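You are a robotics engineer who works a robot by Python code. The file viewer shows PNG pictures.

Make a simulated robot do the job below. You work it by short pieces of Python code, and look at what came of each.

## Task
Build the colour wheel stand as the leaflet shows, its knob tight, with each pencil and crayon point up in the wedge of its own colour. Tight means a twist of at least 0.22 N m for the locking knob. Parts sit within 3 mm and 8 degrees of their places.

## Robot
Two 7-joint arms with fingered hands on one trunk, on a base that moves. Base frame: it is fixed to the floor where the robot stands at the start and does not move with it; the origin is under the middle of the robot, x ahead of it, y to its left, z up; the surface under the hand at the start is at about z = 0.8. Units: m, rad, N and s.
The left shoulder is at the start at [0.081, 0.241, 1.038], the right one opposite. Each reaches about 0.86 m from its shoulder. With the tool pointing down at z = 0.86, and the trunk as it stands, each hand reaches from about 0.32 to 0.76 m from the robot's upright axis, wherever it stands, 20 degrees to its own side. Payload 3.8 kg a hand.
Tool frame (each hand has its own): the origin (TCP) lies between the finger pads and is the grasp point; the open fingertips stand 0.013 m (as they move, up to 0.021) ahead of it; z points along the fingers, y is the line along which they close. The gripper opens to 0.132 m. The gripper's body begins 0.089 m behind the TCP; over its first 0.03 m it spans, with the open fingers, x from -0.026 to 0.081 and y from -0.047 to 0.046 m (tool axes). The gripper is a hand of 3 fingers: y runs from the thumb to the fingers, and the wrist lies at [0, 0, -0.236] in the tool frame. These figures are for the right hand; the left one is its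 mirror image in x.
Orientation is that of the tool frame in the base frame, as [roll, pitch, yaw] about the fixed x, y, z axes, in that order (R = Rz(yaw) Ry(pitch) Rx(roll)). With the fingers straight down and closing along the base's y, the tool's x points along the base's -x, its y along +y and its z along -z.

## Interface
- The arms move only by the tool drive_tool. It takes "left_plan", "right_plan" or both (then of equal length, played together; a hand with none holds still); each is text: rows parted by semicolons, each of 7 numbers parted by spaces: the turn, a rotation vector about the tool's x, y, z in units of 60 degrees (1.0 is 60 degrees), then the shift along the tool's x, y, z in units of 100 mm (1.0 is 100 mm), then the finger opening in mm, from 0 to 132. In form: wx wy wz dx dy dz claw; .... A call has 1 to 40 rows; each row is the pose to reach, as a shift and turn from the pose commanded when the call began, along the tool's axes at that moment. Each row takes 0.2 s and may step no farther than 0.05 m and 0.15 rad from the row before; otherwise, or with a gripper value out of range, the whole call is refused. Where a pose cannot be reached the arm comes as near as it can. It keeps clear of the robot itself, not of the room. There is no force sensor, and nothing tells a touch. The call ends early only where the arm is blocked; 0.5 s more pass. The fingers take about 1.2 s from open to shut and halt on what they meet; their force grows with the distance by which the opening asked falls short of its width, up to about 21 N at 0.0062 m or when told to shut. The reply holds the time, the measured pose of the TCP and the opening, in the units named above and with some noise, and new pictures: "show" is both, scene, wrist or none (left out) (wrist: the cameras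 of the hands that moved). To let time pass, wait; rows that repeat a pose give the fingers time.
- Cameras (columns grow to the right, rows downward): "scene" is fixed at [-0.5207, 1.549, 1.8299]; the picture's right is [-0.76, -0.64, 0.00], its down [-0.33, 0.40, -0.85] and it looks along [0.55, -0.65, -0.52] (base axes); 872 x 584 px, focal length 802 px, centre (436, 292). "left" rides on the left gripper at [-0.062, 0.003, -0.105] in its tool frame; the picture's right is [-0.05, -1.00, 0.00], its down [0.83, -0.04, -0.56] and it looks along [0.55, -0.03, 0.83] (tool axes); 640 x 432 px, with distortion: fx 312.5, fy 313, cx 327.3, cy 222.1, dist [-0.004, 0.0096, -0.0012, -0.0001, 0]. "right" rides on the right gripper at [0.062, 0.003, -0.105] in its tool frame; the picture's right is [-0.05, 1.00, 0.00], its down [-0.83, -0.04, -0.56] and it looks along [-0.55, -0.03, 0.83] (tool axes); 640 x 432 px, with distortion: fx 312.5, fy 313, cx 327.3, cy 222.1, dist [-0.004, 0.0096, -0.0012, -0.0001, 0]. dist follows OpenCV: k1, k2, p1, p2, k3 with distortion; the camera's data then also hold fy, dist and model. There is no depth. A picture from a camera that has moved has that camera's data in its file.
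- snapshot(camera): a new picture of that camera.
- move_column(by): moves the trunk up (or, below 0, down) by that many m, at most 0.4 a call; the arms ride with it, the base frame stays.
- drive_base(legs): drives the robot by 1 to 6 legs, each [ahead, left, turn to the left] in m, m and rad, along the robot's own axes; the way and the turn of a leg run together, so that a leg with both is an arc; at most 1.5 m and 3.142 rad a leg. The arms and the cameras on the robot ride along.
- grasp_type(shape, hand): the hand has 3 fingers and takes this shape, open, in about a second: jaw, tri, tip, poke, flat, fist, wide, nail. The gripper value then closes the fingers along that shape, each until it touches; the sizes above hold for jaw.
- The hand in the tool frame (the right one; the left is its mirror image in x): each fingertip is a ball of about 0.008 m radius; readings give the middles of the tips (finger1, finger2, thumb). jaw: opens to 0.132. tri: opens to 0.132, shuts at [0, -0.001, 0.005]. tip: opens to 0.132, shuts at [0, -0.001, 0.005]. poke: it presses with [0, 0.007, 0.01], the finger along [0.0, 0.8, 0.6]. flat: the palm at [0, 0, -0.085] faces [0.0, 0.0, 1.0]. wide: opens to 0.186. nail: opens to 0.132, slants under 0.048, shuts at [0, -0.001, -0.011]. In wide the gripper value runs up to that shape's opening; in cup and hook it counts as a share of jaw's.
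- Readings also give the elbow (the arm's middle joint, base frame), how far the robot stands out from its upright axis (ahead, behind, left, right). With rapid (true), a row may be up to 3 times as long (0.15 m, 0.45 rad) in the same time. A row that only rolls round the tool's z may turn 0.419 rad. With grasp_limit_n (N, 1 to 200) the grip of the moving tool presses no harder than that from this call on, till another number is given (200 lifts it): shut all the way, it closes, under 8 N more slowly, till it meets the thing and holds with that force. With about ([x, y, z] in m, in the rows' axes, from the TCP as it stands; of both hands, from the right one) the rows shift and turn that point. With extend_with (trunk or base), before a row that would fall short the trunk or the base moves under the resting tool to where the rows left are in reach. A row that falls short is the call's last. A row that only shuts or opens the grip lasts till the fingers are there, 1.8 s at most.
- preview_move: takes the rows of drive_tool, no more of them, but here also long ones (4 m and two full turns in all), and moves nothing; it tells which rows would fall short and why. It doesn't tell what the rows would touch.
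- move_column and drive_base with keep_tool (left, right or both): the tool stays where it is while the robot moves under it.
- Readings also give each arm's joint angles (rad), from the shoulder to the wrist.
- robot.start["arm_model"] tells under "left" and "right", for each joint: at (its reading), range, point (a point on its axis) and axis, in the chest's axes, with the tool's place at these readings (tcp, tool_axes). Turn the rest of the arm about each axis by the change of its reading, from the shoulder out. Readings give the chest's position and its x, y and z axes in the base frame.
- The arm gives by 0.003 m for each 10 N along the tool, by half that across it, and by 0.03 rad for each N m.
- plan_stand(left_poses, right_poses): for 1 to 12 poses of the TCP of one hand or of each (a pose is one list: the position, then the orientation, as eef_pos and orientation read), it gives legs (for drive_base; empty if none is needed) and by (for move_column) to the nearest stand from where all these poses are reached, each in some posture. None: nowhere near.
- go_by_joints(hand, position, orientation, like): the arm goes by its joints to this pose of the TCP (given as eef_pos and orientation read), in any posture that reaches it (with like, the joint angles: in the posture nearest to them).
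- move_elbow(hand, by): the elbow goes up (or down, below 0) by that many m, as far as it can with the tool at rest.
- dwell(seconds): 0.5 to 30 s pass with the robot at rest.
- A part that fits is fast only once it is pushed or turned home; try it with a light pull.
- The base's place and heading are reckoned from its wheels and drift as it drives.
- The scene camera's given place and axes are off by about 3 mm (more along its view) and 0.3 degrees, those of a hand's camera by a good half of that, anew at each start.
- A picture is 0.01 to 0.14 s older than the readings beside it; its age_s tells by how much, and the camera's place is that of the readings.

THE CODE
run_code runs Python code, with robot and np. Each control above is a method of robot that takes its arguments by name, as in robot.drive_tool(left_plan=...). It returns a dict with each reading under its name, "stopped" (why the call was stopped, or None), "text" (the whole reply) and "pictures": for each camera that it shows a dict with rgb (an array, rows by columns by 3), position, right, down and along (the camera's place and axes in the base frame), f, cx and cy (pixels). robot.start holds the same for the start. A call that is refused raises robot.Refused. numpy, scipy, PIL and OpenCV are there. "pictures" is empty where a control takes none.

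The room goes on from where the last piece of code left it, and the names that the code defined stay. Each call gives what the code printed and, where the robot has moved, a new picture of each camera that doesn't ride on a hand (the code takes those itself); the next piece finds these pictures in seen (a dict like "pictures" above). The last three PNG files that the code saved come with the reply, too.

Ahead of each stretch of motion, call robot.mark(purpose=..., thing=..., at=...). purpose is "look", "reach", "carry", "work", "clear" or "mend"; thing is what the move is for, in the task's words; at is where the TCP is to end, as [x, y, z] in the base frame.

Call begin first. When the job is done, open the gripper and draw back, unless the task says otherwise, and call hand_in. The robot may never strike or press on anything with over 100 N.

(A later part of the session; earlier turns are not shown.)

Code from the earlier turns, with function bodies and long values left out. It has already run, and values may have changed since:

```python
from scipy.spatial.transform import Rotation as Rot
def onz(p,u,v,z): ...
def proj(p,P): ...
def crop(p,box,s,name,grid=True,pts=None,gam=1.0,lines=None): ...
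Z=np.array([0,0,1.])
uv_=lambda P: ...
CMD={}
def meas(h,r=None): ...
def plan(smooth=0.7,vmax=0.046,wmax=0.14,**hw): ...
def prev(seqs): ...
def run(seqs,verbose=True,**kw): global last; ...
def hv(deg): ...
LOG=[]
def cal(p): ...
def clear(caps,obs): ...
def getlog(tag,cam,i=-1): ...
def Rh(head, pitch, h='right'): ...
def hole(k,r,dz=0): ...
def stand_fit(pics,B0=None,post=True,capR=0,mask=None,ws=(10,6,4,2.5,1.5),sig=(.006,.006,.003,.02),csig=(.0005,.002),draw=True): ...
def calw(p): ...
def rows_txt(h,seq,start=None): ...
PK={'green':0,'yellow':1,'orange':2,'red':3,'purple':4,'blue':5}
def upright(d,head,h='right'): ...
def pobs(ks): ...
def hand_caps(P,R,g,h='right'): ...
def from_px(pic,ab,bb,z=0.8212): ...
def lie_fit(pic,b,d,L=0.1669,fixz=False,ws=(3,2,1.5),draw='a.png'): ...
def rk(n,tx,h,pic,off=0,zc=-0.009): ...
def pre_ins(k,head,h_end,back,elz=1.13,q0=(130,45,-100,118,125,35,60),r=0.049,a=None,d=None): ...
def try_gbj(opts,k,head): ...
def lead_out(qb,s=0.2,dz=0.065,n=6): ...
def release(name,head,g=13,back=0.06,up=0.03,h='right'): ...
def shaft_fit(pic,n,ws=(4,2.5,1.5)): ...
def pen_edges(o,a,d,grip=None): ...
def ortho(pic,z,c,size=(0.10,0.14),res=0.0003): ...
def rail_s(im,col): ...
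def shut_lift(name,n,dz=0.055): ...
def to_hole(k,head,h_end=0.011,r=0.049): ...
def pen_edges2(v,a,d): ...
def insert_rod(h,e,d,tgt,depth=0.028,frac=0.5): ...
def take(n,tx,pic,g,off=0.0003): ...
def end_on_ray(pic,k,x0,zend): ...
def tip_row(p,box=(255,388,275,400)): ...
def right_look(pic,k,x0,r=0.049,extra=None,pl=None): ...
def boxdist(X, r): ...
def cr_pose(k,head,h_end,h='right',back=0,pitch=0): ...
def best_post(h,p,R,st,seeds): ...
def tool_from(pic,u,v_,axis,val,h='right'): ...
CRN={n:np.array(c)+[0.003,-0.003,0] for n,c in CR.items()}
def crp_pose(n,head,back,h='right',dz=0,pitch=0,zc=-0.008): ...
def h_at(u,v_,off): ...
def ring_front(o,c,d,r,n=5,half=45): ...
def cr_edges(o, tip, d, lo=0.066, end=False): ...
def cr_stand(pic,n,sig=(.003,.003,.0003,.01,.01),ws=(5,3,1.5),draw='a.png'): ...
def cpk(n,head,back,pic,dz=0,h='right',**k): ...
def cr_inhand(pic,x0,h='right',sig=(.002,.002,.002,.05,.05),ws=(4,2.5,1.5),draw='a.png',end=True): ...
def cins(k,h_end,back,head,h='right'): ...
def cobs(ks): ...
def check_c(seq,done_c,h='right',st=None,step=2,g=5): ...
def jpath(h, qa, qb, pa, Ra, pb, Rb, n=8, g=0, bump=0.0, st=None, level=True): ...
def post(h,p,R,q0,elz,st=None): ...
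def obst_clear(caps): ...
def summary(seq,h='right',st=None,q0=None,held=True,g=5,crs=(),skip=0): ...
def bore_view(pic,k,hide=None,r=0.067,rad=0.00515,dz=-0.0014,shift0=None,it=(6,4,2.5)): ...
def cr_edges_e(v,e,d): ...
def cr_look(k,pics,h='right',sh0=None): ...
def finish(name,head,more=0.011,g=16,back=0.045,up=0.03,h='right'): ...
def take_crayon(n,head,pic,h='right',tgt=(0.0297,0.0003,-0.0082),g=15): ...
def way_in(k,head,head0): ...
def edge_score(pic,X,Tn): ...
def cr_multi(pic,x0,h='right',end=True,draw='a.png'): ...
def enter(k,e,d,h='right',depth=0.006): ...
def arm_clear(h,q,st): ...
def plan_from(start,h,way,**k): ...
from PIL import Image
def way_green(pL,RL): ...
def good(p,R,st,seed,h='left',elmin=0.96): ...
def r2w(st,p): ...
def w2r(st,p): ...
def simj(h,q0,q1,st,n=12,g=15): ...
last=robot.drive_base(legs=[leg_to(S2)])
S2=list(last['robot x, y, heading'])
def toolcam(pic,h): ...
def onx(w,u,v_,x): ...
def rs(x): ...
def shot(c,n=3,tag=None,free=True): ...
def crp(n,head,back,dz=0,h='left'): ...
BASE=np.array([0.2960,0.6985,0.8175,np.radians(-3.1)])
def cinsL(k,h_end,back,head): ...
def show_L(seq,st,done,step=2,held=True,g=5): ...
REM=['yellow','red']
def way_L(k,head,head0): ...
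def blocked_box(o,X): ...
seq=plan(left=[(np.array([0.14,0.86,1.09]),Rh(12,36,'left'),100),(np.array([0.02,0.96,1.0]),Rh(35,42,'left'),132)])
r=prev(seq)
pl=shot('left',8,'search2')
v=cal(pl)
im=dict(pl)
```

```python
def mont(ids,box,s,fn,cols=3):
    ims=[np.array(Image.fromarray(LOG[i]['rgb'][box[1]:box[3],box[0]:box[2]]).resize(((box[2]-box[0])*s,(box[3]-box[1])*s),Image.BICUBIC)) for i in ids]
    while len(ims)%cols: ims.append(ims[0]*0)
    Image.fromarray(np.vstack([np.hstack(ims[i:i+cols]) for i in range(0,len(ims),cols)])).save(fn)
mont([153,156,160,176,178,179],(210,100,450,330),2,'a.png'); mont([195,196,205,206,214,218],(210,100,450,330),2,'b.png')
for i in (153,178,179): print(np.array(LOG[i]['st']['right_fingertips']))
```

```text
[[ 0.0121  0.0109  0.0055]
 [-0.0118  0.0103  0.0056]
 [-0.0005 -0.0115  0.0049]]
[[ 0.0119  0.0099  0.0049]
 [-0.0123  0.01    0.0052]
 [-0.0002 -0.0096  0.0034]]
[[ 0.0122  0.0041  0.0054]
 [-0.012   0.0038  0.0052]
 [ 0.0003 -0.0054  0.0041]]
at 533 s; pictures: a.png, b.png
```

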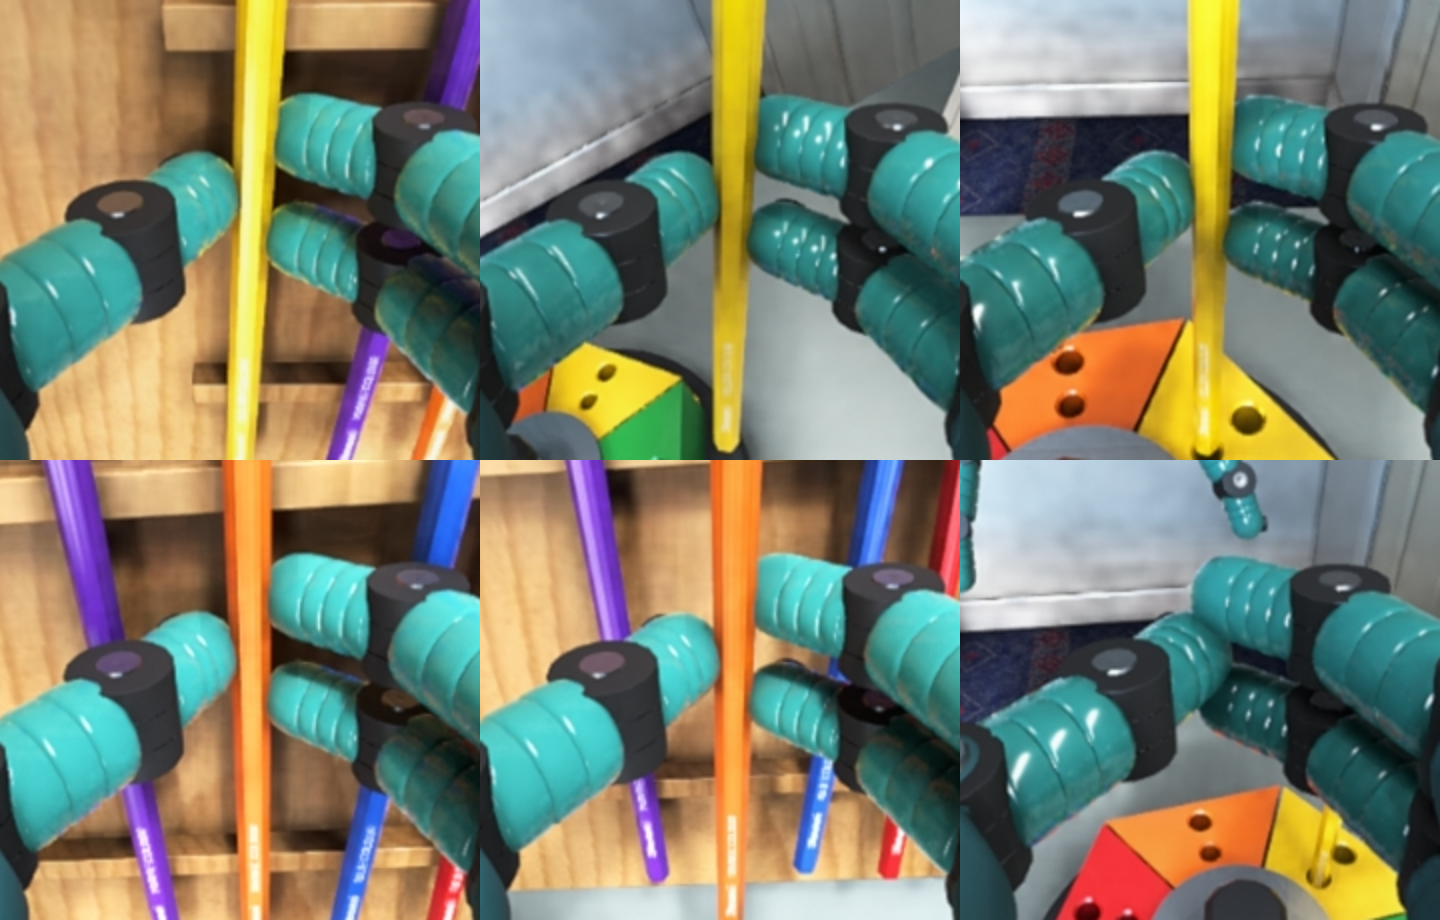

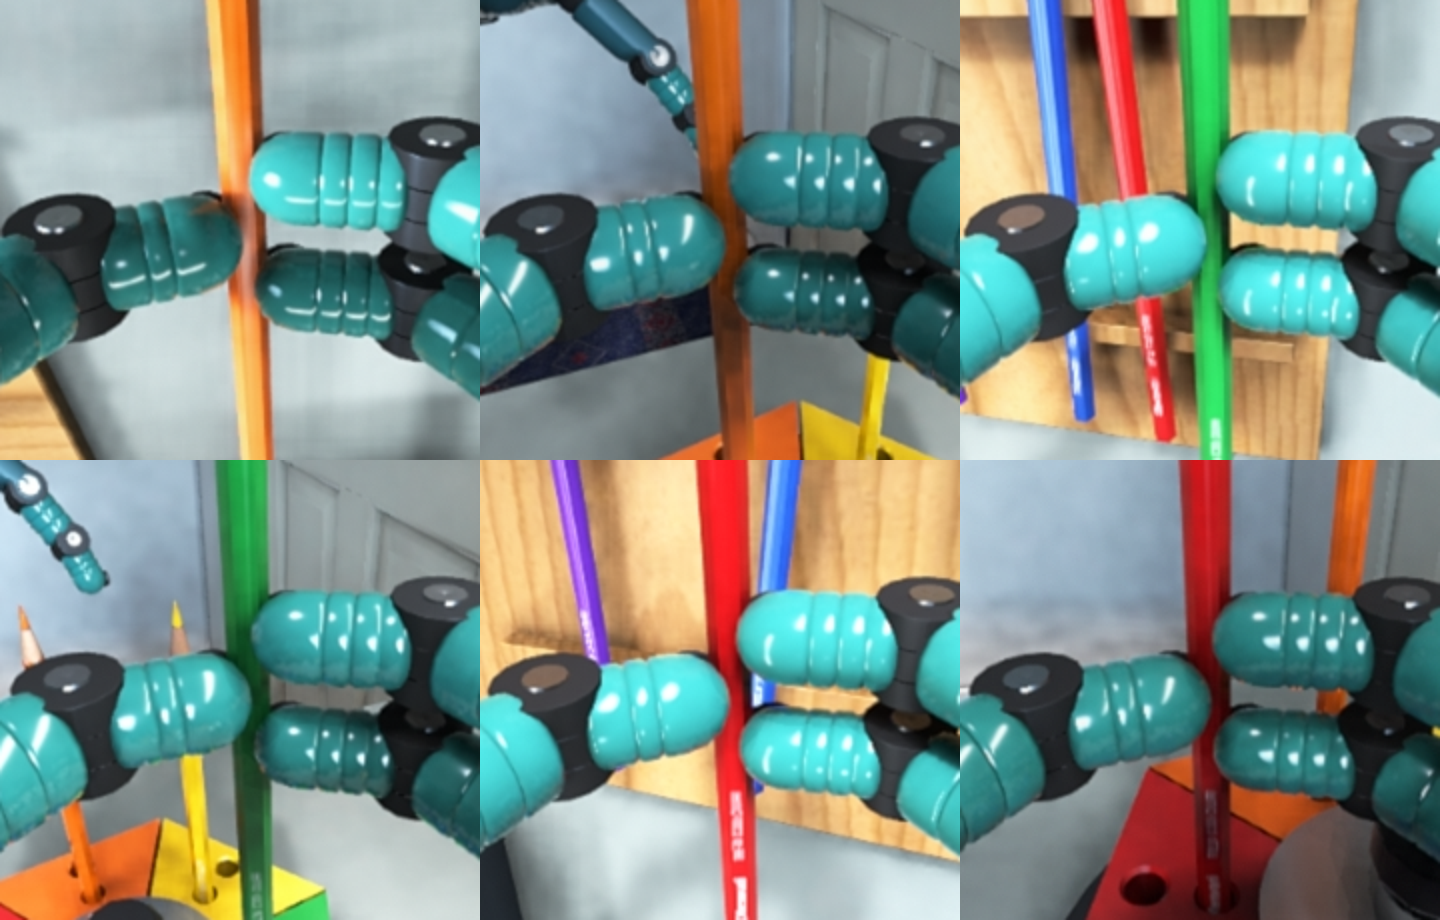

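```python
FLOORPIC=pl
def crp(n,head,back,dz=0,h='left'): return crp_pose(n,head,back,h,dz,zc=-0.012)
HR=-18
way=[(np.array([0.17,0.84,1.10]),Rh(10,22,'left'),70),(np.array([0.36,0.73,1.11]),Rh(0,6,'left'),30),(np.array([0.51,0.59,1.10]),Rh(3,0,'left'),15),(np.array([0.61,0.38,1.06]),Rh(-2,0,'left'),15),(np.array([0.61,0.10,1.01]),Rh(-12,0,'left'),15),(*crp('red',HR,0.055,0.085),15,0.04),(*crp('red',HR,0.045,0.02),15,0.03),(*crp('red',HR,0.03),15,0.02)]
seq=plan(left=way); out=show_L(seq,S2,[0,4,5],held=False,g=15,step=3); r=prev(seq)
```

```text
rows 37 min|q6| 24 margin 0.00 err 0.4300 min elbow 1.09 end [ -66.  147.   85.  123.  -16.  -59. -161.] box 0.114 crayons 0.020
0 [0.027 0.954 1.005] [  42.  122. -117.   39. -119.  -73.    4.] el [-0.03  0.57  1.17] m 0.43 pencils 0.273 leaf 9.000
3 [0.11  0.888 1.06 ] [  22.  135.  -98.   60. -104.  -81.  -12.] el [0.   0.54 1.23] m 0.22 pencils 0.195 leaf 9.000
6 [0.212 0.816 1.102] [  27.  144.  -85.   76. -105.  -79.  -22.] el [0.01 0.5  1.27] m 0.05 pencils 0.124 leaf 9.000
9 [0.33  0.747 1.108] [  42.  144.  -69.   91. -109.  -59.  -30.] el [-0.03  0.5   1.27] m 0.04 pencils 0.093 leaf 0.301
12 [0.434 0.661 1.105] [ 53. 137. -54. 107. -95. -34. -52.] el [-0.04  0.52  1.25] m 0.14 pencils 0.078 leaf 0.235
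15 [0.523 0.561 1.094] [  36.  125.  -21.  115.  -43.  -26. -109.] el [0.01 0.56 1.21] m 0.36 pencils 0.096 leaf 0.182
18 [0.581 0.441 1.072] [  -9.  134.   27.  116.  -21.  -40. -126.] el [0.1  0.54 1.21] m 0.23 pencils 0.170 leaf 0.154
21 [0.61  0.313 1.048] [ -33.  145.   56.  116.   -9.  -51. -140.] el [0.18 0.51 1.19] m 0.04 pencils 0.203 leaf 9.000
24 [0.61  0.178 1.024] [ -59.  147.   88.  119.   -6.  -56. -161.] el [0.2  0.52 1.12] m 0.00 pencils 0.148 leaf 9.000
27 [0.606 0.053 0.997] [ -60.  147.   90.  123.   -6.  -58. -163.] el [0.2  0.52 1.12] m 0.00 pencils 0.146 leaf 9.000
30 [ 0.596 -0.06   0.966] [ -60.  147.   90.  126.   -7.  -59. -164.] el [0.2  0.52 1.11] m 0.00 pencils 0.144 leaf 9.000
33 [ 0.598 -0.114  0.905] [ -66.  147.   88.  126.  -13.  -59. -164.] el [0.2  0.52 1.09] m 0.00 pencils 0.129 leaf 9.000
35 [ 0.612 -0.118  0.87 ] [ -66.  147.   86.  124.  -15.  -59. -162.] el [0.2  0.52 1.09] m 0.00 pencils 0.128 leaf 9.000
36 [ 0.615 -0.119  0.866] [ -66.  147.   85.  123.  -16.  -59. -161.] el [0.2  0.52 1.09] m 0.00 pencils 0.128 leaf 9.000
rows 37 | every row is in reach
left fingertips at the last pose, as now bent (base frame): [[0.643, -0.05, 0.878], [0.643, -0.05, 0.854], [0.595, -0.192, 0.866]]
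at 533 s; pictures: scene
```

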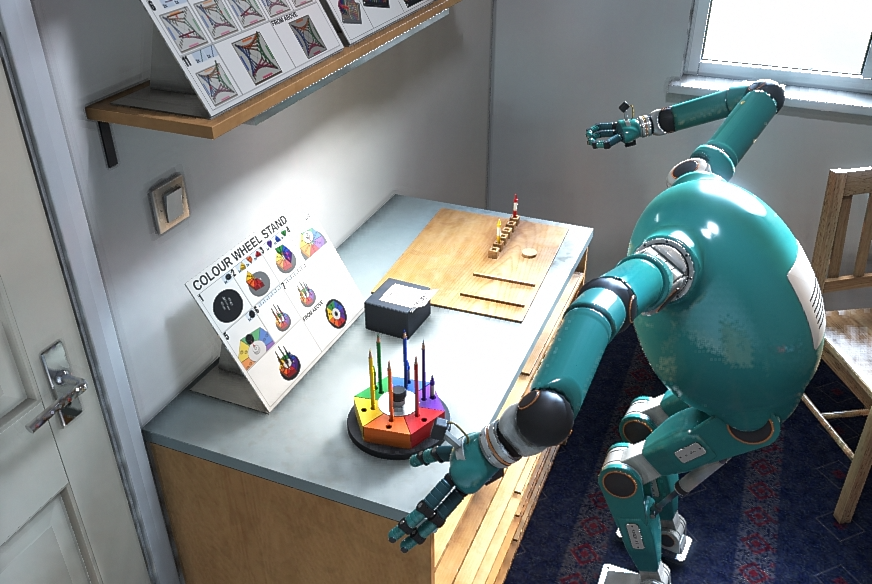

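```python
robot.mark(purpose='reach',thing='red crayon',at=[float(x) for x in crp('red',HR,0)[0]])
run({'left':seq['left'][:29]},grasp_limit_n=3); print(last['left_elbow'])
rest={'left':seq['left'][29:]}; out=summary(rest,'left',st=S2,held=False,g=15,crs=REM); r=prev(rest)
```

```text
left t=539.9 pos [0.6003 0.0151 0.9864] err mm [-2.  -0.2 -0.2] rot deg [-0.07  0.21  0.14] grip 0.0152 q [ 128.   31.  -98.  113.   -3.  -79. -156.]
[0.3539, 0.3466, 1.1051]
rows 8 min|q6| 74 margin 0.39 err 0.0000 min elbow 1.04 end [ 125.    1. -112.   80.   -4.  -74. -141.] box 0.305 crayons 0.020
rows 8 | every row is in reach
left fingertips at the last pose, as now bent (base frame): [[0.61, -0.102, 0.878], [0.609, -0.101, 0.854], [0.598, -0.132, 0.866]]
at 540 s; pictures: scene
```

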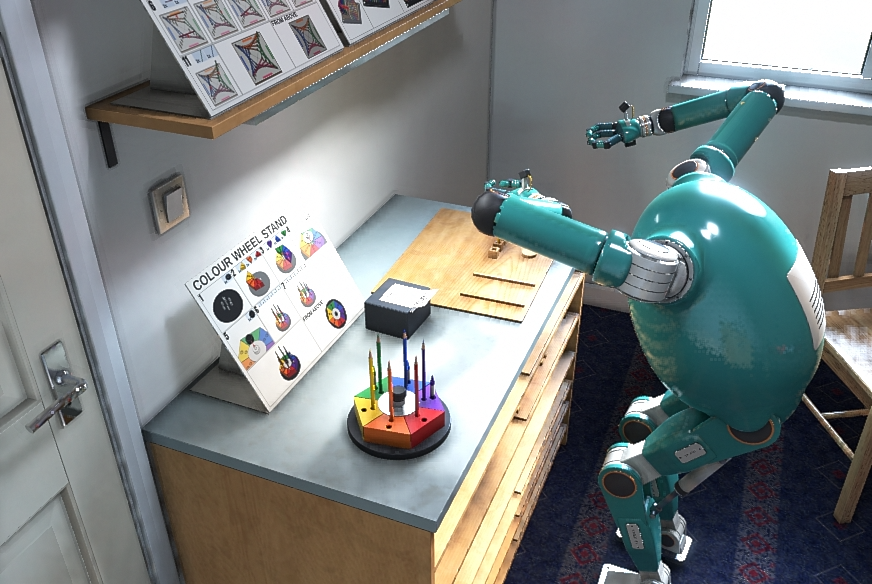

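```python
run(rest); c1=shot('left',4,'cr'); cr_stand(c1,'red',sig=(.003,.003,.001,.01,.01),draw='a.png')
P,R=meas('left',c1['st']); print('in hand',(R.T@(CRN['red']-P)*1e3).round(1),CRN['red'])
pr=shot('right',4,'cr'); crop(pr,(100,90,260,230),6,'b.png',pts=proj(cal(pr),np.array([CRN['red'],CRN['red']-Z*0.0223,CRN['red']-Z*0.0468]+[P+R@np.array(t) for t in last['left_fingertips']])))
```

```text
left t=541.8 pos [ 0.6143 -0.1197  0.8667] err mm [-0.2 -0.5  0.2] rot deg [-0.1  -0.03  0.01] grip 0.0152 q [ 120.    3. -106.   81.   -9.  -74. -148.]
red shift [-0.47 -1.66  0.14] lean [-0.04 -0.14] 65 0.32
in hand [-31.7  -1.   18.4] [ 0.6313 -0.1261  0.8981]
at 542 s; pictures: scene, a.png, b.png
```

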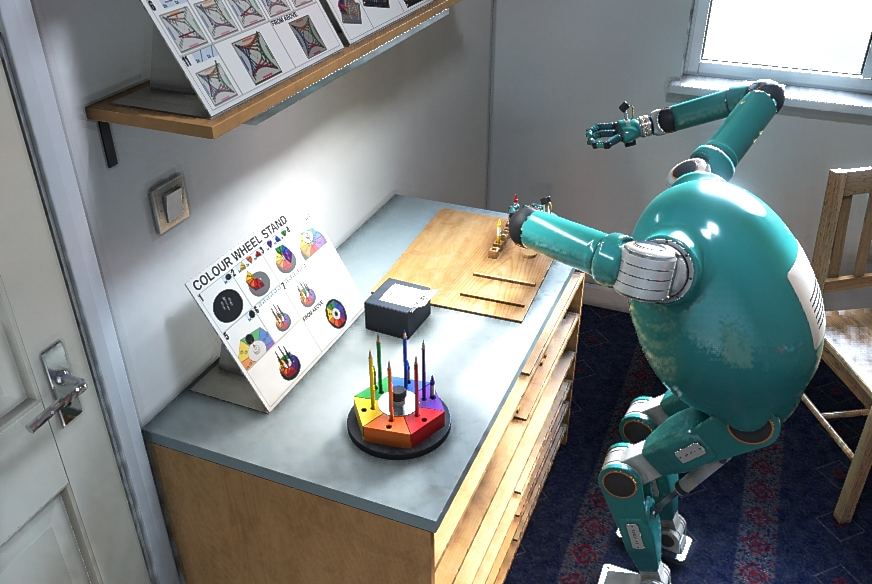

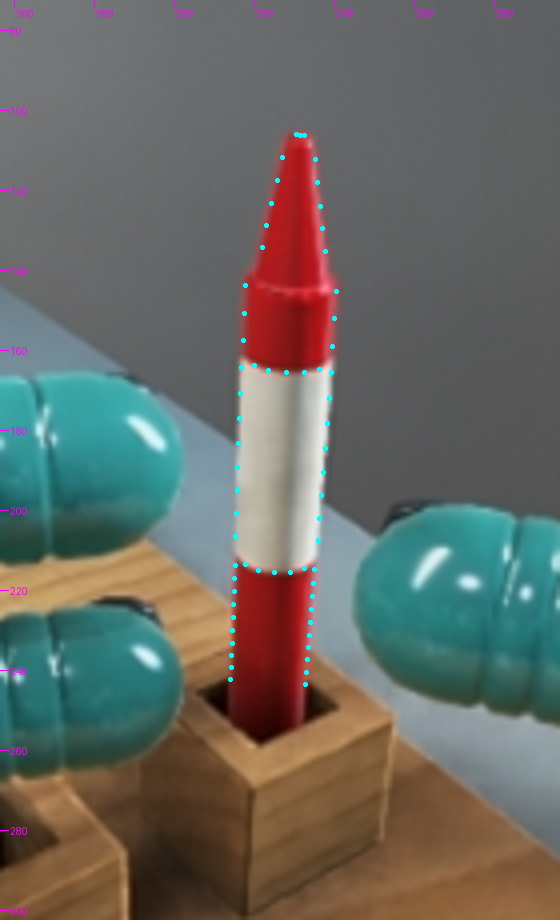

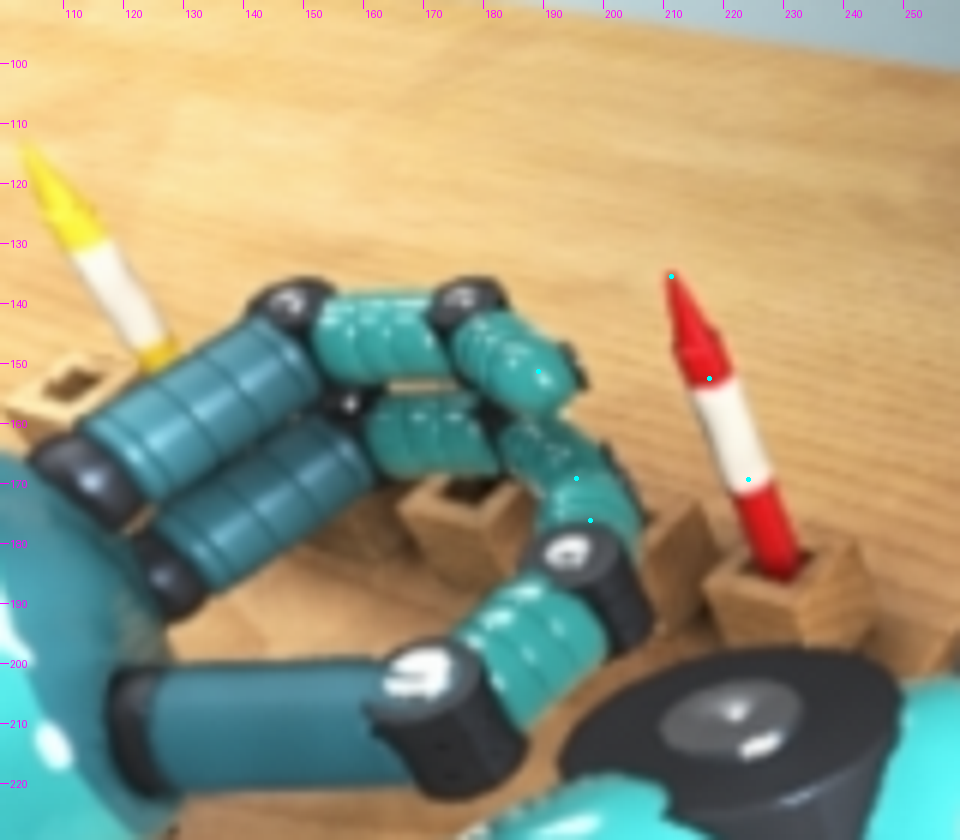

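```python
def to_crayon(n,head,pic,h='left',tgt=(0.031,-0.0002,-0.0117),g=15):
    P,R=meas(h,pic['st']); sx=1 if h=='right' else -1; now=R.T@(CRN[n]-P)
    p0,R0_,_=CMD[h]; pG=p0+R@(now-np.array(tgt)*[sx,1,1]); f=hv(head); D=(pG-p0)@f
    run({h:[(pG-f*b+(p0-pG+f*D)*s,R0_,g) for b,s in ((D*0.62,0.3),(D*0.3,0),(0.004,0),(0,0))]},grasp_limit_n=3)
def side_view(h,other,tag,extra):
    q=shot(other,4,tag); v=cal(q); P,R=meas(h); c=proj(v,P)[0].round().astype(int)
    crop(q,(c[0]-50,c[1]-50,c[0]+50,c[1]+60),9,'b.png',pts=proj(v,np.array(list(extra)+[P+R@np.array(t) for t in last[h+'_fingertips']]))); return q
to_crayon('red',HR,c1)
c2=shot('left',4,'cr2'); P,R=meas('left',c2['st']); t=R.T@(CRN['red']-P); print((t*1e3).round(1))
ca,cd,cx=cr_multi(c2,[-t[0],t[1],t[2],0,0],'left',end=False)
q=side_view('left','right','cr2',[P+R@(ca+cd*s) for s in (0.0432,0.0677,0.09)])
```

```text
left t=543.0 pos [ 0.6435 -0.1301  0.8664] err mm [ 0.6 -0.9 -0.8] rot deg [-0.16  0.    0.01] grip 0.0152 q [ 120.    0. -106.   72.   -9.  -67. -147.]
[-31.6  -0.4 -12.1]
crayon in hand: tip 30.7 y 0.11 z -13.45 yaw -0.23 pitch 0.16 end [ 59.3   0.3 -13.3] 64 0.39
at 543 s; pictures: scene, a.png, b.png
```

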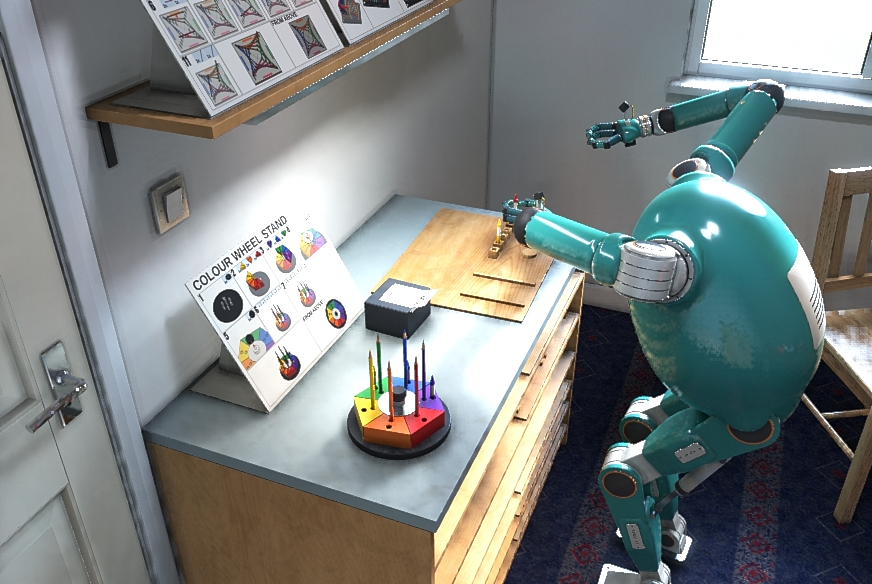

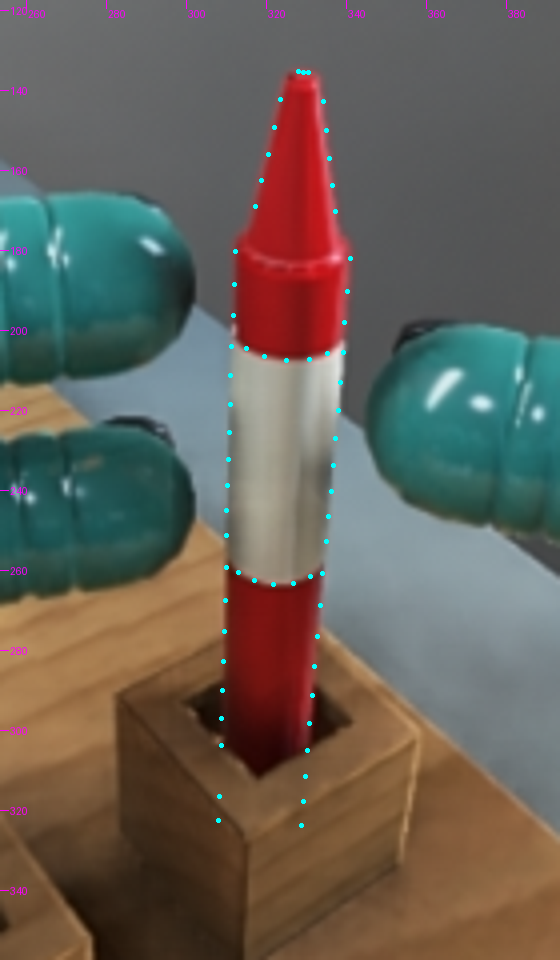

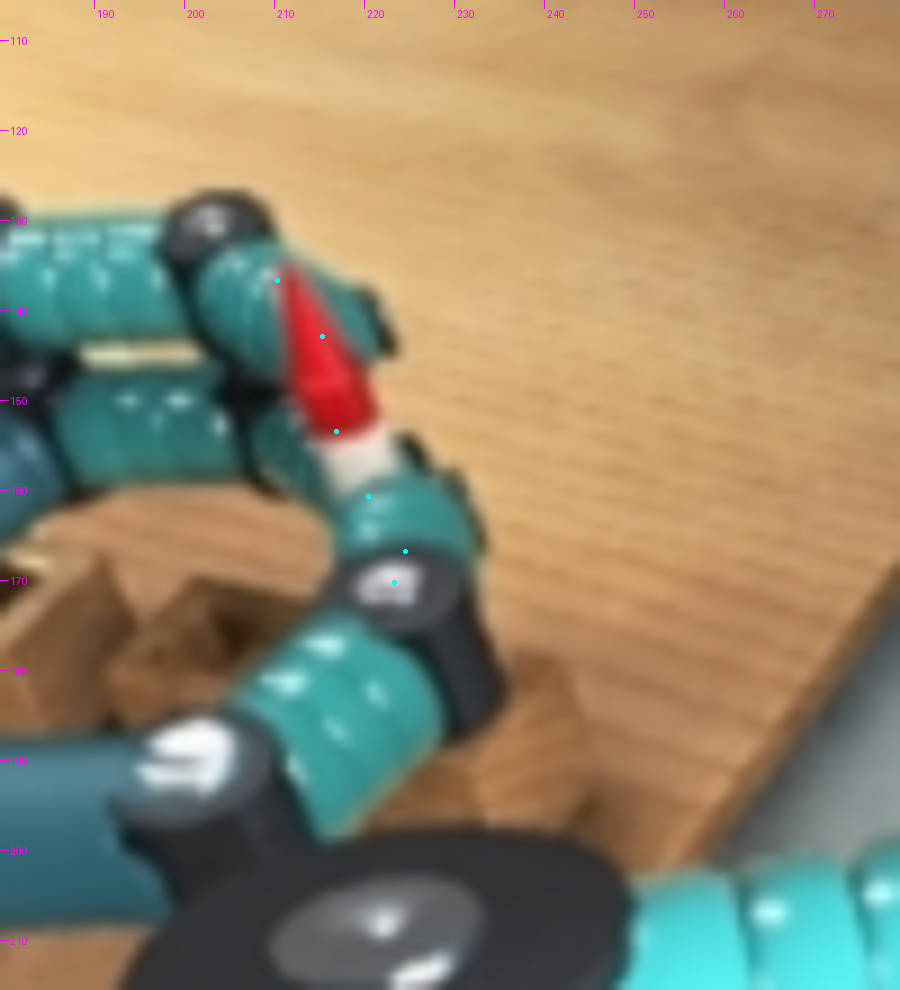

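```python
def lift_crayon(n,head,h='left',F=3):
    pG,R0_,_=CMD[h]; f=hv(head)
    robot.mark(purpose='carry',thing=n+' crayon',at=[float(x) for x in hole(PK[n],0.067,0.044)])
    run({h:[(pG,R0_,0),(pG,R0_,0)]+[(pG+Z*z-f*b,R0_,0) for z,b in ((0.004,0),(0.013,0),(0.024,0),(0.034,0),(0.042,0.002))]},grasp_limit_n=F)
    print(np.array(last[h+'_fingertips'])); return shot(h,4,'c'+n)
pc=lift_crayon('red',HR); ca,cd,cx=cr_multi(pc,[0.030,0,-0.012,0,0],'left'); P,R=meas('left',pc['st'])
q=side_view('left','right','cr3',[P+R@(ca+cd*s) for s in (0,0.0432,0.0677,0.09)])
```

```text
left t=545.0 pos [ 0.6395 -0.1297  0.9092] err mm [-1.5 -1.1  0. ] rot deg [-0.16  0.03 -0.05] grip 0.0058 q [ 124.    3. -103.   77.   -5.  -69. -150.]
[[-0.0119  0.01   -0.0105]
 [ 0.0116  0.0105 -0.011 ]
 [-0.0001 -0.0126 -0.012 ]]
crayon in hand: tip 30.6 y -0.20 z -12.87 yaw -1.24 pitch 0.12 end [ 59.4   1.1 -12.7] 58 0.34
at 545 s; pictures: scene, a.png, b.png
```

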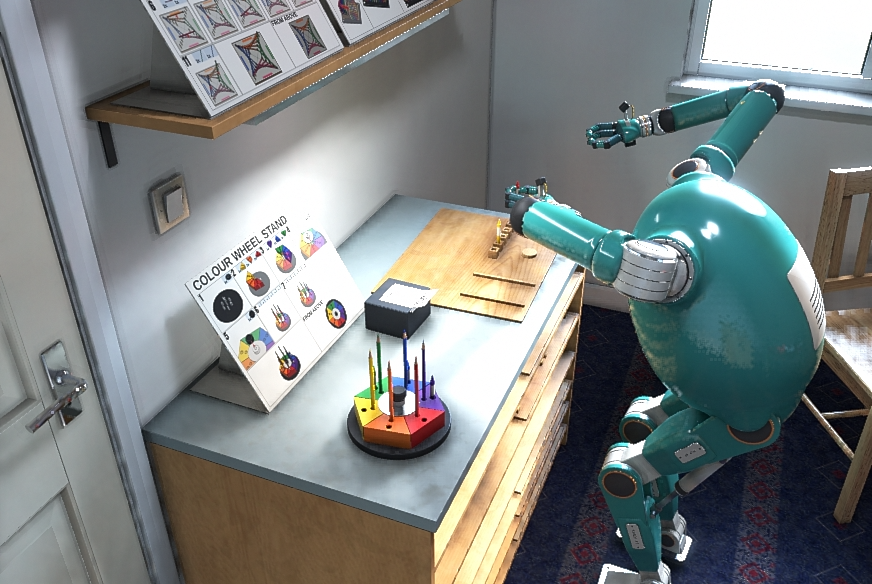

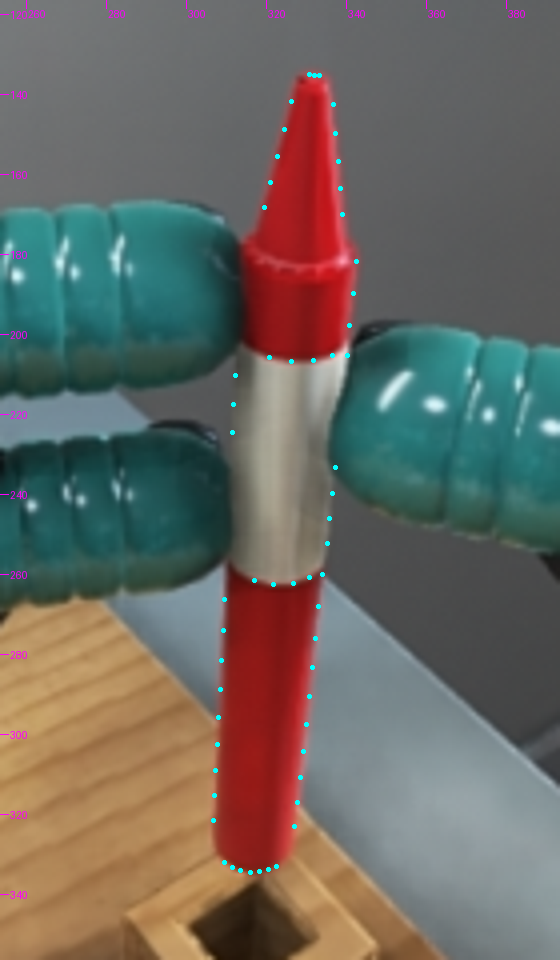

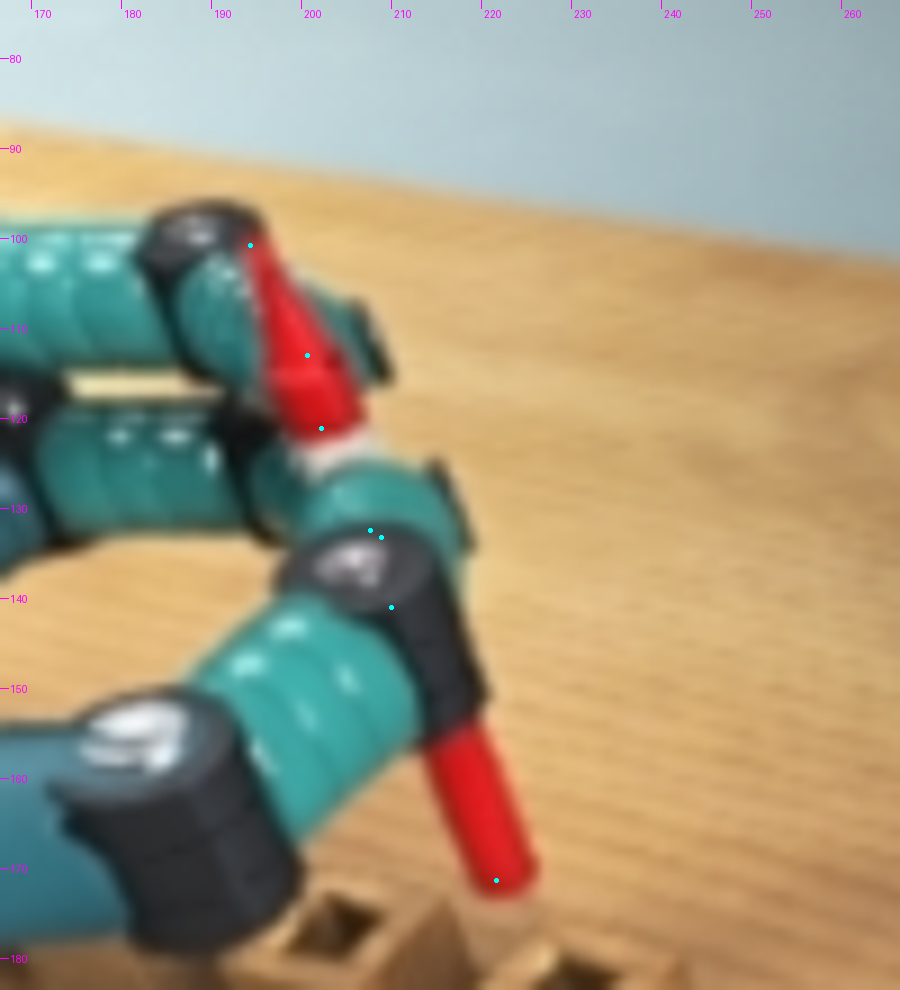

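```python
REM=['yellow']; HI=0
pL,RL,_=CMD['left']
U_=lambda hd: upright(cd,hd,'left')
way=[(pL-hv(HR)*0.012+Z*0.055,RL,0,0.03),(np.array([0.64,0.14,1.01]),U_(-12),0),(np.array([0.61,0.39,1.06]),U_(-2),0),(np.array([0.50,0.59,1.10]),U_(5),0,0.04),(np.array([0.34,0.69,1.108]),U_(6),0,0.04),(*cinsL(3,0.185,0.04,HI+4),0,0.035),(*cinsL(3,0.05,0.028,HI),0,0.035)]
seq=plan(left=way,vmax=0.044); out=show_L(seq,S2,[0,4,5],step=4); r=prev(seq)
if 'every row' in r['text']:
    run({'left':seq['left'][:9]},grasp_limit_n=3); pw=shot('left',4,'rway'); ca,cd,cx=cr_multi(pw,cx,'left')
```

```text
rows 35 min|q6| 6 margin 0.00 err 0.1543 min elbow 1.05 end [ 144.  147. -121.   94.  -12.   48. -172.] box 0.106 crayons 0.049
0 [ 0.64  -0.128  0.916] [ 129.    2. -108.   77.   -1.  -69. -145.] el [0.35 0.19 1.07] m 0.44 pencils 0.417 leaf 9.000
4 [ 0.633 -0.041  0.979] [ 138.   19. -110.   98.    3.  -72. -142.] el [0.35 0.27 1.15] m 0.53 pencils 0.368 leaf 9.000
8 [0.638 0.128 1.008] [ 136.   46. -111.  115.   -6.  -67. -143.] el [0.31 0.42 1.16] m 0.50 pencils 0.242 leaf 9.000
12 [0.621 0.296 1.041] [ 133.   74. -109.  123.  -10.  -55. -149.] el [0.21 0.53 1.16] m 0.37 pencils 0.165 leaf 9.000
16 [0.577 0.45  1.072] [ 127.   99. -102.  123.  -11.  -37. -154.] el [0.08 0.59 1.14] m 0.32 pencils 0.137 leaf 0.155
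20 [0.498 0.584 1.098] [ 109.  120.  -85.  119.  -23.  -17. -140.] el [-0.03  0.58  1.15] m 0.42 pencils 0.089 leaf 0.199
24 [0.37  0.67  1.106] [ 144.  144. -109.  114.  -42.   12. -133.] el [-0.14  0.54  1.06] m 0.06 pencils 0.050 leaf 0.287
28 [0.236 0.698 1.1  ] [ 125.  147. -101.  103.    1.   37. -172.] el [-0.17  0.52  1.11] m 0.00 pencils 0.042 leaf 0.388
32 [0.211 0.702 0.995] [ 139.  147. -116.   96.   -9.   47. -172.] el [-0.16  0.53  1.06] m 0.00 pencils 0.035 leaf 0.356
33 [0.213 0.702 0.971] [ 142.  147. -120.   95.  -11.   47. -172.] el [-0.16  0.53  1.05] m 0.00 pencils 0.033 leaf 0.342
34 [0.214 0.702 0.963] [ 144.  147. -121.   94.  -12.   48. -172.] el [-0.16  0.53  1.05] m 0.00 pencils 0.032 leaf 0.338
rows 35 | left hand would fall short: row 27, 28, 29, 30, 31, 32, 33, 34, 35 (row 27: joint 2, 7 at its end (1 is at the shoulder); short by 0.03 m and 0.0 rad; another posture of the arm reaches the last pose; with extend_with the robot looks for a place from which the rows are in reach)
left fingertips at the last pose, as now bent (base frame): [[0.203, 0.713, 0.975], [0.203, 0.713, 0.951], [0.202, 0.689, 0.964]]
at 545 s; pictures: scene
```

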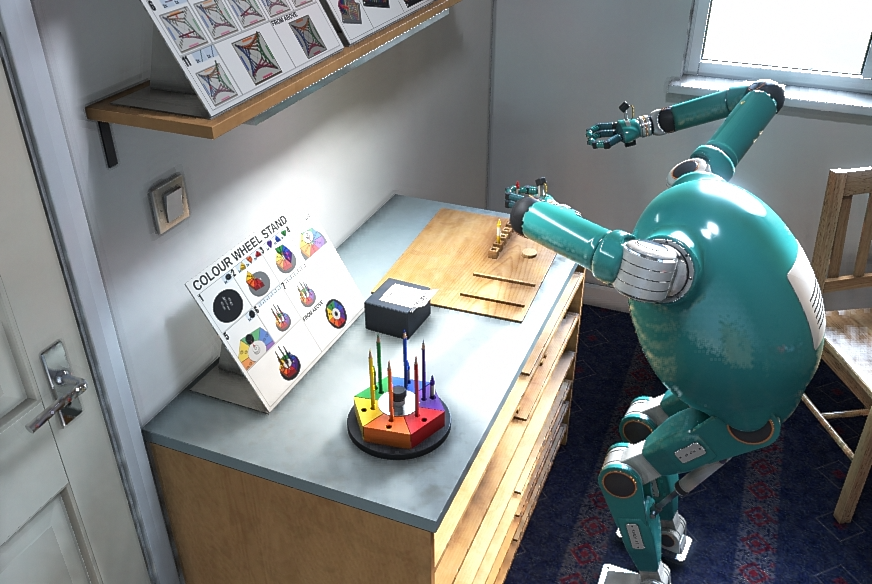

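```python
def Up(hd,pt=0): return Rot.from_rotvec(np.cross(Z,hv(hd))*np.radians(pt)).as_matrix()@upright(cd,hd,'left')
def mkway(hm,pt,zm):
    return [(pL-hv(HR)*0.012+Z*0.055,RL,0,0.03),(np.array([0.62,0.11,0.99]),Up(-20,pt*0.4),0),(np.array([0.58,0.31,zm]),Up(hm,pt),0,0.04),(np.array([0.48,0.47,zm+0.04]),Up(hm+3,pt),0,0.035),(np.array([0.34,0.58,1.10]),Up(hm+12,pt*0.5),0,0.035),(*cinsL(3,0.18,0.04,HI-3),0,0.035),(*cinsL(3,0.05,0.028,HI),0,0.035)]
for hm,pt,zm in ((-25,0,1.0),(-25,-8,1.0),(-32,-8,1.0),(-18,-10,1.01)):
    seq=plan(left=mkway(hm,pt,zm),vmax=0.044); print(hm,pt,zm); out=summary(seq,'left',st=S2,crs=REM)
    Q=np.degrees([o[0] for o in out]); print('   max step',np.abs(np.diff(Q,axis=0)).max(0).round(0),'pencils %.3f'%min(clear(hand_caps(s[0],s[1],5,'left')+[(s[0]+s[1]@ca,s[0]+s[1]@(ca+cd*0.09),0.005)],pobs(range(6)))[0] for s in seq['left']))
    r=robot.preview_move(left_plan=rows_txt('left',seq['left'])); print('  ',r['text'].split('\n')[0][:200])
```

```text
-25 0 1.0
rows 35 min|q6| 19 margin 0.00 err 0.0274 min elbow 1.07 end [  57.  133. -106.  104. -105.  -81.  -61.] box 0.050 crayons 0.036
   max step [22.  8.  7.  7. 14. 16. 16.] pencils 0.032
   left hand would fall short: row 26, 27, 28, 29, 30, 31, 32 (row 26: joint 2 at its end (1 is at the shoulder); short by 0.021 m and 0.017 rad; another posture of the arm reaches the last pose; with ex
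-25 -8 1.0
rows 35 min|q6| 31 margin 0.00 err 0.0222 min elbow 1.07 end [  57.  133. -106.  103. -105.  -81.  -61.] box 0.044 crayons 0.038
   max step [16.  8.  8.  7.  8. 13. 10.] pencils 0.032
   left hand would fall short: row 26, 27, 28, 29, 30, 31, 32 (row 26: joint 2 at its end (1 is at the shoulder); short by 0.01 m and 0.017 rad; another posture of the arm reaches the last pose; with ext
-32 -8 1.0
rows 35 min|q6| 26 margin 0.00 err 0.0123 min elbow 1.06 end [  58.  133. -106.  103. -105.  -81.  -61.] box 0.041 crayons 0.038
   max step [16.  9. 10.  7. 15. 12. 15.] pencils 0.029
   left hand would fall short: row 27, 28, 29, 30, 31 (row 27: joint 2 at its end (1 is at the shoulder); short by 0.008 m and 0.017 rad; another posture of the arm reaches the last pose; with extend_wit
-18 -10 1.01
rows 35 min|q6| 36 margin 0.00 err 0.0314 min elbow 1.07 end [  57.  133. -106.  104. -105.  -81.  -61.] box 0.052 crayons 0.038
   max step [16.  8.  7.  7.  9. 14. 10.] pencils 0.032
   left hand would fall short: row 25, 26, 27, 28, 29, 30, 31, 32 (row 25: joint 2 at its end (1 is at the shoulder); short by 0.005 m and 0.0 rad; another posture of the arm reaches the last pose; with
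at 545 s; pictures: scene
```

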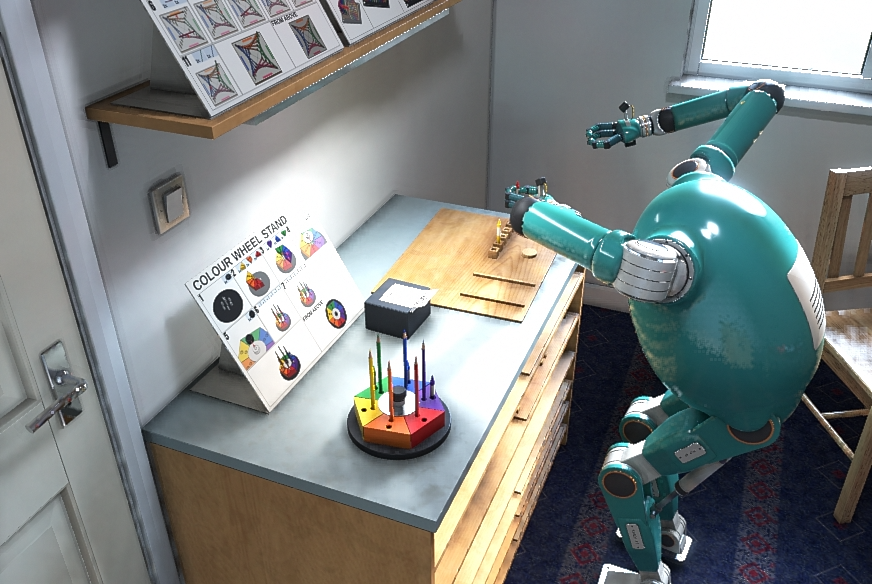

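```python
HI=-4
def mkway(a):
    return [(pL-hv(HR)*0.012+Z*0.055,RL,0,0.03),(np.array([0.62,0.11,0.99]),Up(-20,-3),0),(np.array([0.58,0.31,1.01]),Up(-25,-8),0,0.04),(np.array([0.47,0.46,1.03]),Up(-27,-8),0,0.035),(np.array([0.33,0.57,1.05+a]),Up(-27,-5),0,0.035),(np.array([0.225,0.645,1.04+a]),Up(-20,-2),0,0.03),(*cinsL(3,0.095,0.04,HI-5),0,0.03),(*cinsL(3,0.045,0.025,HI),0,0.03)]
for a in (0,0.012):
    seq=plan(left=mkway(a),vmax=0.044); out=show_L(seq,S2,[0,4,5],step=3)
    Q=np.degrees([o[0] for o in out]); print('   max step',np.abs(np.diff(Q,axis=0)).max(0).round(0),'pencils %.3f'%min(clear(hand_caps(s[0],s[1],5,'left')+[(s[0]+s[1]@ca,s[0]+s[1]@(ca+cd*0.09),0.005),(s[0]+s[1]@[0.024,0,-0.11],s[0]+s[1]@[0.024,0,-0.16],0.025)],pobs(range(6)))[0] for s in seq['left']))
    r=robot.preview_move(left_plan=rows_txt('left',seq['left'])); print('  ',r['text'].split('\n')[0][:200])
```

```text
rows 34 min|q6| 30 margin 0.14 err 0.0000 min elbow 1.07 end [  43.  129.  -96.   99. -103.  -89.  -60.] box 0.052 crayons 0.037
0 [ 0.64  -0.128  0.916] [ 129.    2. -108.   77.   -1.  -69. -145.] el [0.35 0.19 1.07] m 0.44 pencils 0.417 leaf 9.000
3 [ 0.628 -0.08   0.968] [ 138.   13. -109.   93.    2.  -71. -142.] el [0.35 0.24 1.13] m 0.52 pencils 0.390 leaf 9.000
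6 [0.622 0.049 0.983] [ 133.   36. -111.  111.  -11.  -70. -141.] el [0.34 0.37 1.14] m 0.55 pencils 0.271 leaf 9.000
9 [0.608 0.172 0.996] [ 124.   60. -107.  121.  -28.  -57. -141.] el [0.27 0.49 1.12] m 0.41 pencils 0.155 leaf 9.000
12 [0.584 0.286 1.008] [ 105.   82.  -90.  122.  -50.  -37. -130.] el [0.17 0.57 1.08] m 0.38 pencils 0.101 leaf 9.000
15 [0.531 0.377 1.019] [ 88.  99. -75. 122. -80. -30. -99.] el [0.07 0.6  1.1 ] m 0.38 pencils 0.093 leaf 0.186
18 [0.468 0.458 1.03 ] [  77.  114.  -72.  119. -107.  -40.  -68.] el [-0.    0.59  1.14] m 0.42 pencils 0.043 leaf 0.223
21 [0.389 0.523 1.042] [  64.  129.  -72.  116. -116.  -59.  -54.] el [-0.04  0.55  1.2 ] m 0.32 pencils 0.029 leaf 0.277
24 [0.311 0.583 1.048] [  59.  137.  -82.  109. -120.  -76.  -48.] el [-0.06  0.53  1.23] m 0.18 pencils 0.018 leaf 0.330
27 [0.24  0.635 1.041] [  55.  139.  -93.  102. -119.  -88.  -48.] el [-0.06  0.52  1.24] m 0.14 pencils 0.028 leaf 0.371
30 [0.207 0.698 1.006] [  51.  134. -100.   95. -111.  -90.  -51.] el [-0.05  0.54  1.22] m 0.20 pencils 0.037 leaf 0.366
32 [0.215 0.704 0.965] [  45.  130.  -98.   99. -104.  -89.  -59.] el [-0.03  0.55  1.21] m 0.28 pencils 0.031 leaf 0.337
33 [0.217 0.703 0.958] [  43.  129.  -96.   99. -103.  -89.  -60.] el [-0.03  0.55  1.21] m 0.30 pencils 0.029 leaf 0.333
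   max step [ 8.  8.  8.  7. 11.  7. 12.] pencils 0.018
   every row is in reach
rows 35 min|q6| 30 margin 0.12 err 0.0000 min elbow 1.07 end [  44.  130.  -97.   99. -103.  -88.  -60.] box 0.052 crayons 0.039
0 [ 0.64  -0.128  0.916] [ 129.    2. -108.   77.   -1.  -69. -145.] el [0.35 0.19 1.07] m 0.44 pencils 0.417 leaf 9.000
3 [ 0.628 -0.084  0.968] [ 138.   12. -109.   92.    3.  -71. -142.] el [0.35 0.23 1.13] m 0.52 pencils 0.393 leaf 9.000
6 [0.623 0.042 0.983] [ 134.   35. -111.  111.  -11.  -70. -141.] el [0.34 0.36 1.14] m 0.55 pencils 0.278 leaf 9.000
9 [0.609 0.163 0.995] [ 125.   59. -108.  120.  -27.  -58. -141.] el [0.28 0.49 1.12] m 0.41 pencils 0.163 leaf 9.000
12 [0.587 0.275 1.007] [ 108.   80.  -92.  122.  -47.  -39. -132.] el [0.18 0.57 1.09] m 0.38 pencils 0.102 leaf 9.000
15 [0.539 0.367 1.018] [  90.   97.  -76.  122.  -76.  -30. -104.] el [0.08 0.6  1.09] m 0.38 pencils 0.096 leaf 0.182
18 [0.478 0.447 1.029] [  79.  112.  -72.  120. -104.  -38.  -71.] el [0.01 0.59 1.13] m 0.41 pencils 0.053 leaf 0.217
21 [0.403 0.513 1.045] [  66.  127.  -71.  117. -115.  -55.  -55.] el [-0.04  0.56  1.19] m 0.34 pencils 0.033 leaf 0.270
24 [0.325 0.573 1.06 ] [  62.  137.  -80.  110. -120.  -72.  -46.] el [-0.06  0.53  1.23] m 0.18 pencils 0.030 leaf 0.327
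27 [0.255 0.624 1.055] [  58.  140.  -90.  103. -120.  -85.  -46.] el [-0.07  0.51  1.24] m 0.12 pencils 0.027 leaf 0.369
30 [0.211 0.683 1.024] [  55.  137. -100.   96. -115.  -89.  -48.] el [-0.06  0.53  1.23] m 0.16 pencils 0.035 leaf 0.375
33 [0.215 0.704 0.964] [  46.  130.  -99.   99. -105.  -88.  -59.] el [-0.04  0.55  1.21] m 0.28 pencils 0.031 leaf 0.337
34 [0.217 0.703 0.958] [  44.  130.  -97.   99. -103.  -88.  -60.] el [-0.03  0.55  1.21] m 0.30 pencils 0.029 leaf 0.333
   max step [ 7.  8.  7.  7. 11.  7. 12.] pencils 0.027
   every row is in reach
at 545 s; pictures: scene
```

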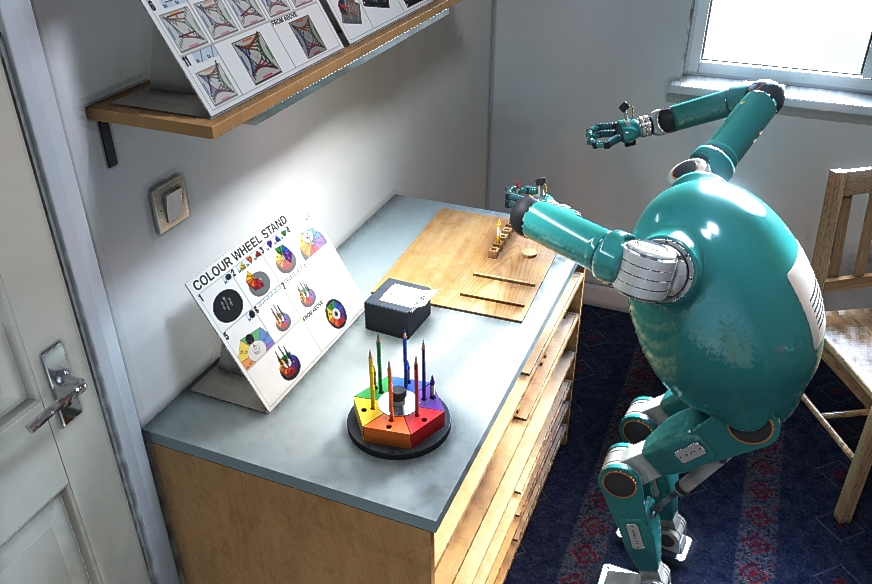

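```python
pw0=getlog('oway2','left'); b=stand_fit([pw0],BASE,post=False,capR=0.039,draw=False); b2=stand_fit([getlog('search','left')],BASE,post=False,capR=0.039,draw=False)
BASE=np.array([b[0],b[1],b[2],(b[3]+b2[3])/2]); print(BASE)
seq=plan(left=mkway(0.012),vmax=0.044); r=prev(seq)
if 'every row' in r['text']:
    run({'left':seq['left'][:9]},grasp_limit_n=3); pw=shot('left',4,'rway'); ca,cd,cx=cr_multi(pw,cx,'left')
```

```text
stand [0.2969 0.6988 0.8152] yaw -2.88 143 0.71 0.29 cam [[-0.      0.      0.     -0.0004 -0.0007  0.0018]]
stand [0.296  0.6986 0.8187] yaw -2.85 358 0.62 0.23 cam [[ 0.     -0.     -0.      0.0003 -0.0025  0.0004]]
[ 0.2969  0.6988  0.8152 -0.05  ]
rows 35 | every row is in reach
left fingertips at the last pose, as now bent (base frame): [[0.208, 0.714, 0.968], [0.208, 0.715, 0.944], [0.205, 0.691, 0.956]]
left t=547.3 pos [0.6157 0.1243 0.9877] err mm [-0.5 -0.2 -3.7] rot deg [0.14 0.49 0.14] grip 0.0058 q [ 127.   52. -107.  118.  -21.  -63. -144.]
crayon in hand: tip 30.4 y -0.14 z -12.42 yaw -1.20 pitch 0.02 end [ 59.6   1.1 -12.4] 58 0.35
at 547 s; pictures: scene, a.png
```

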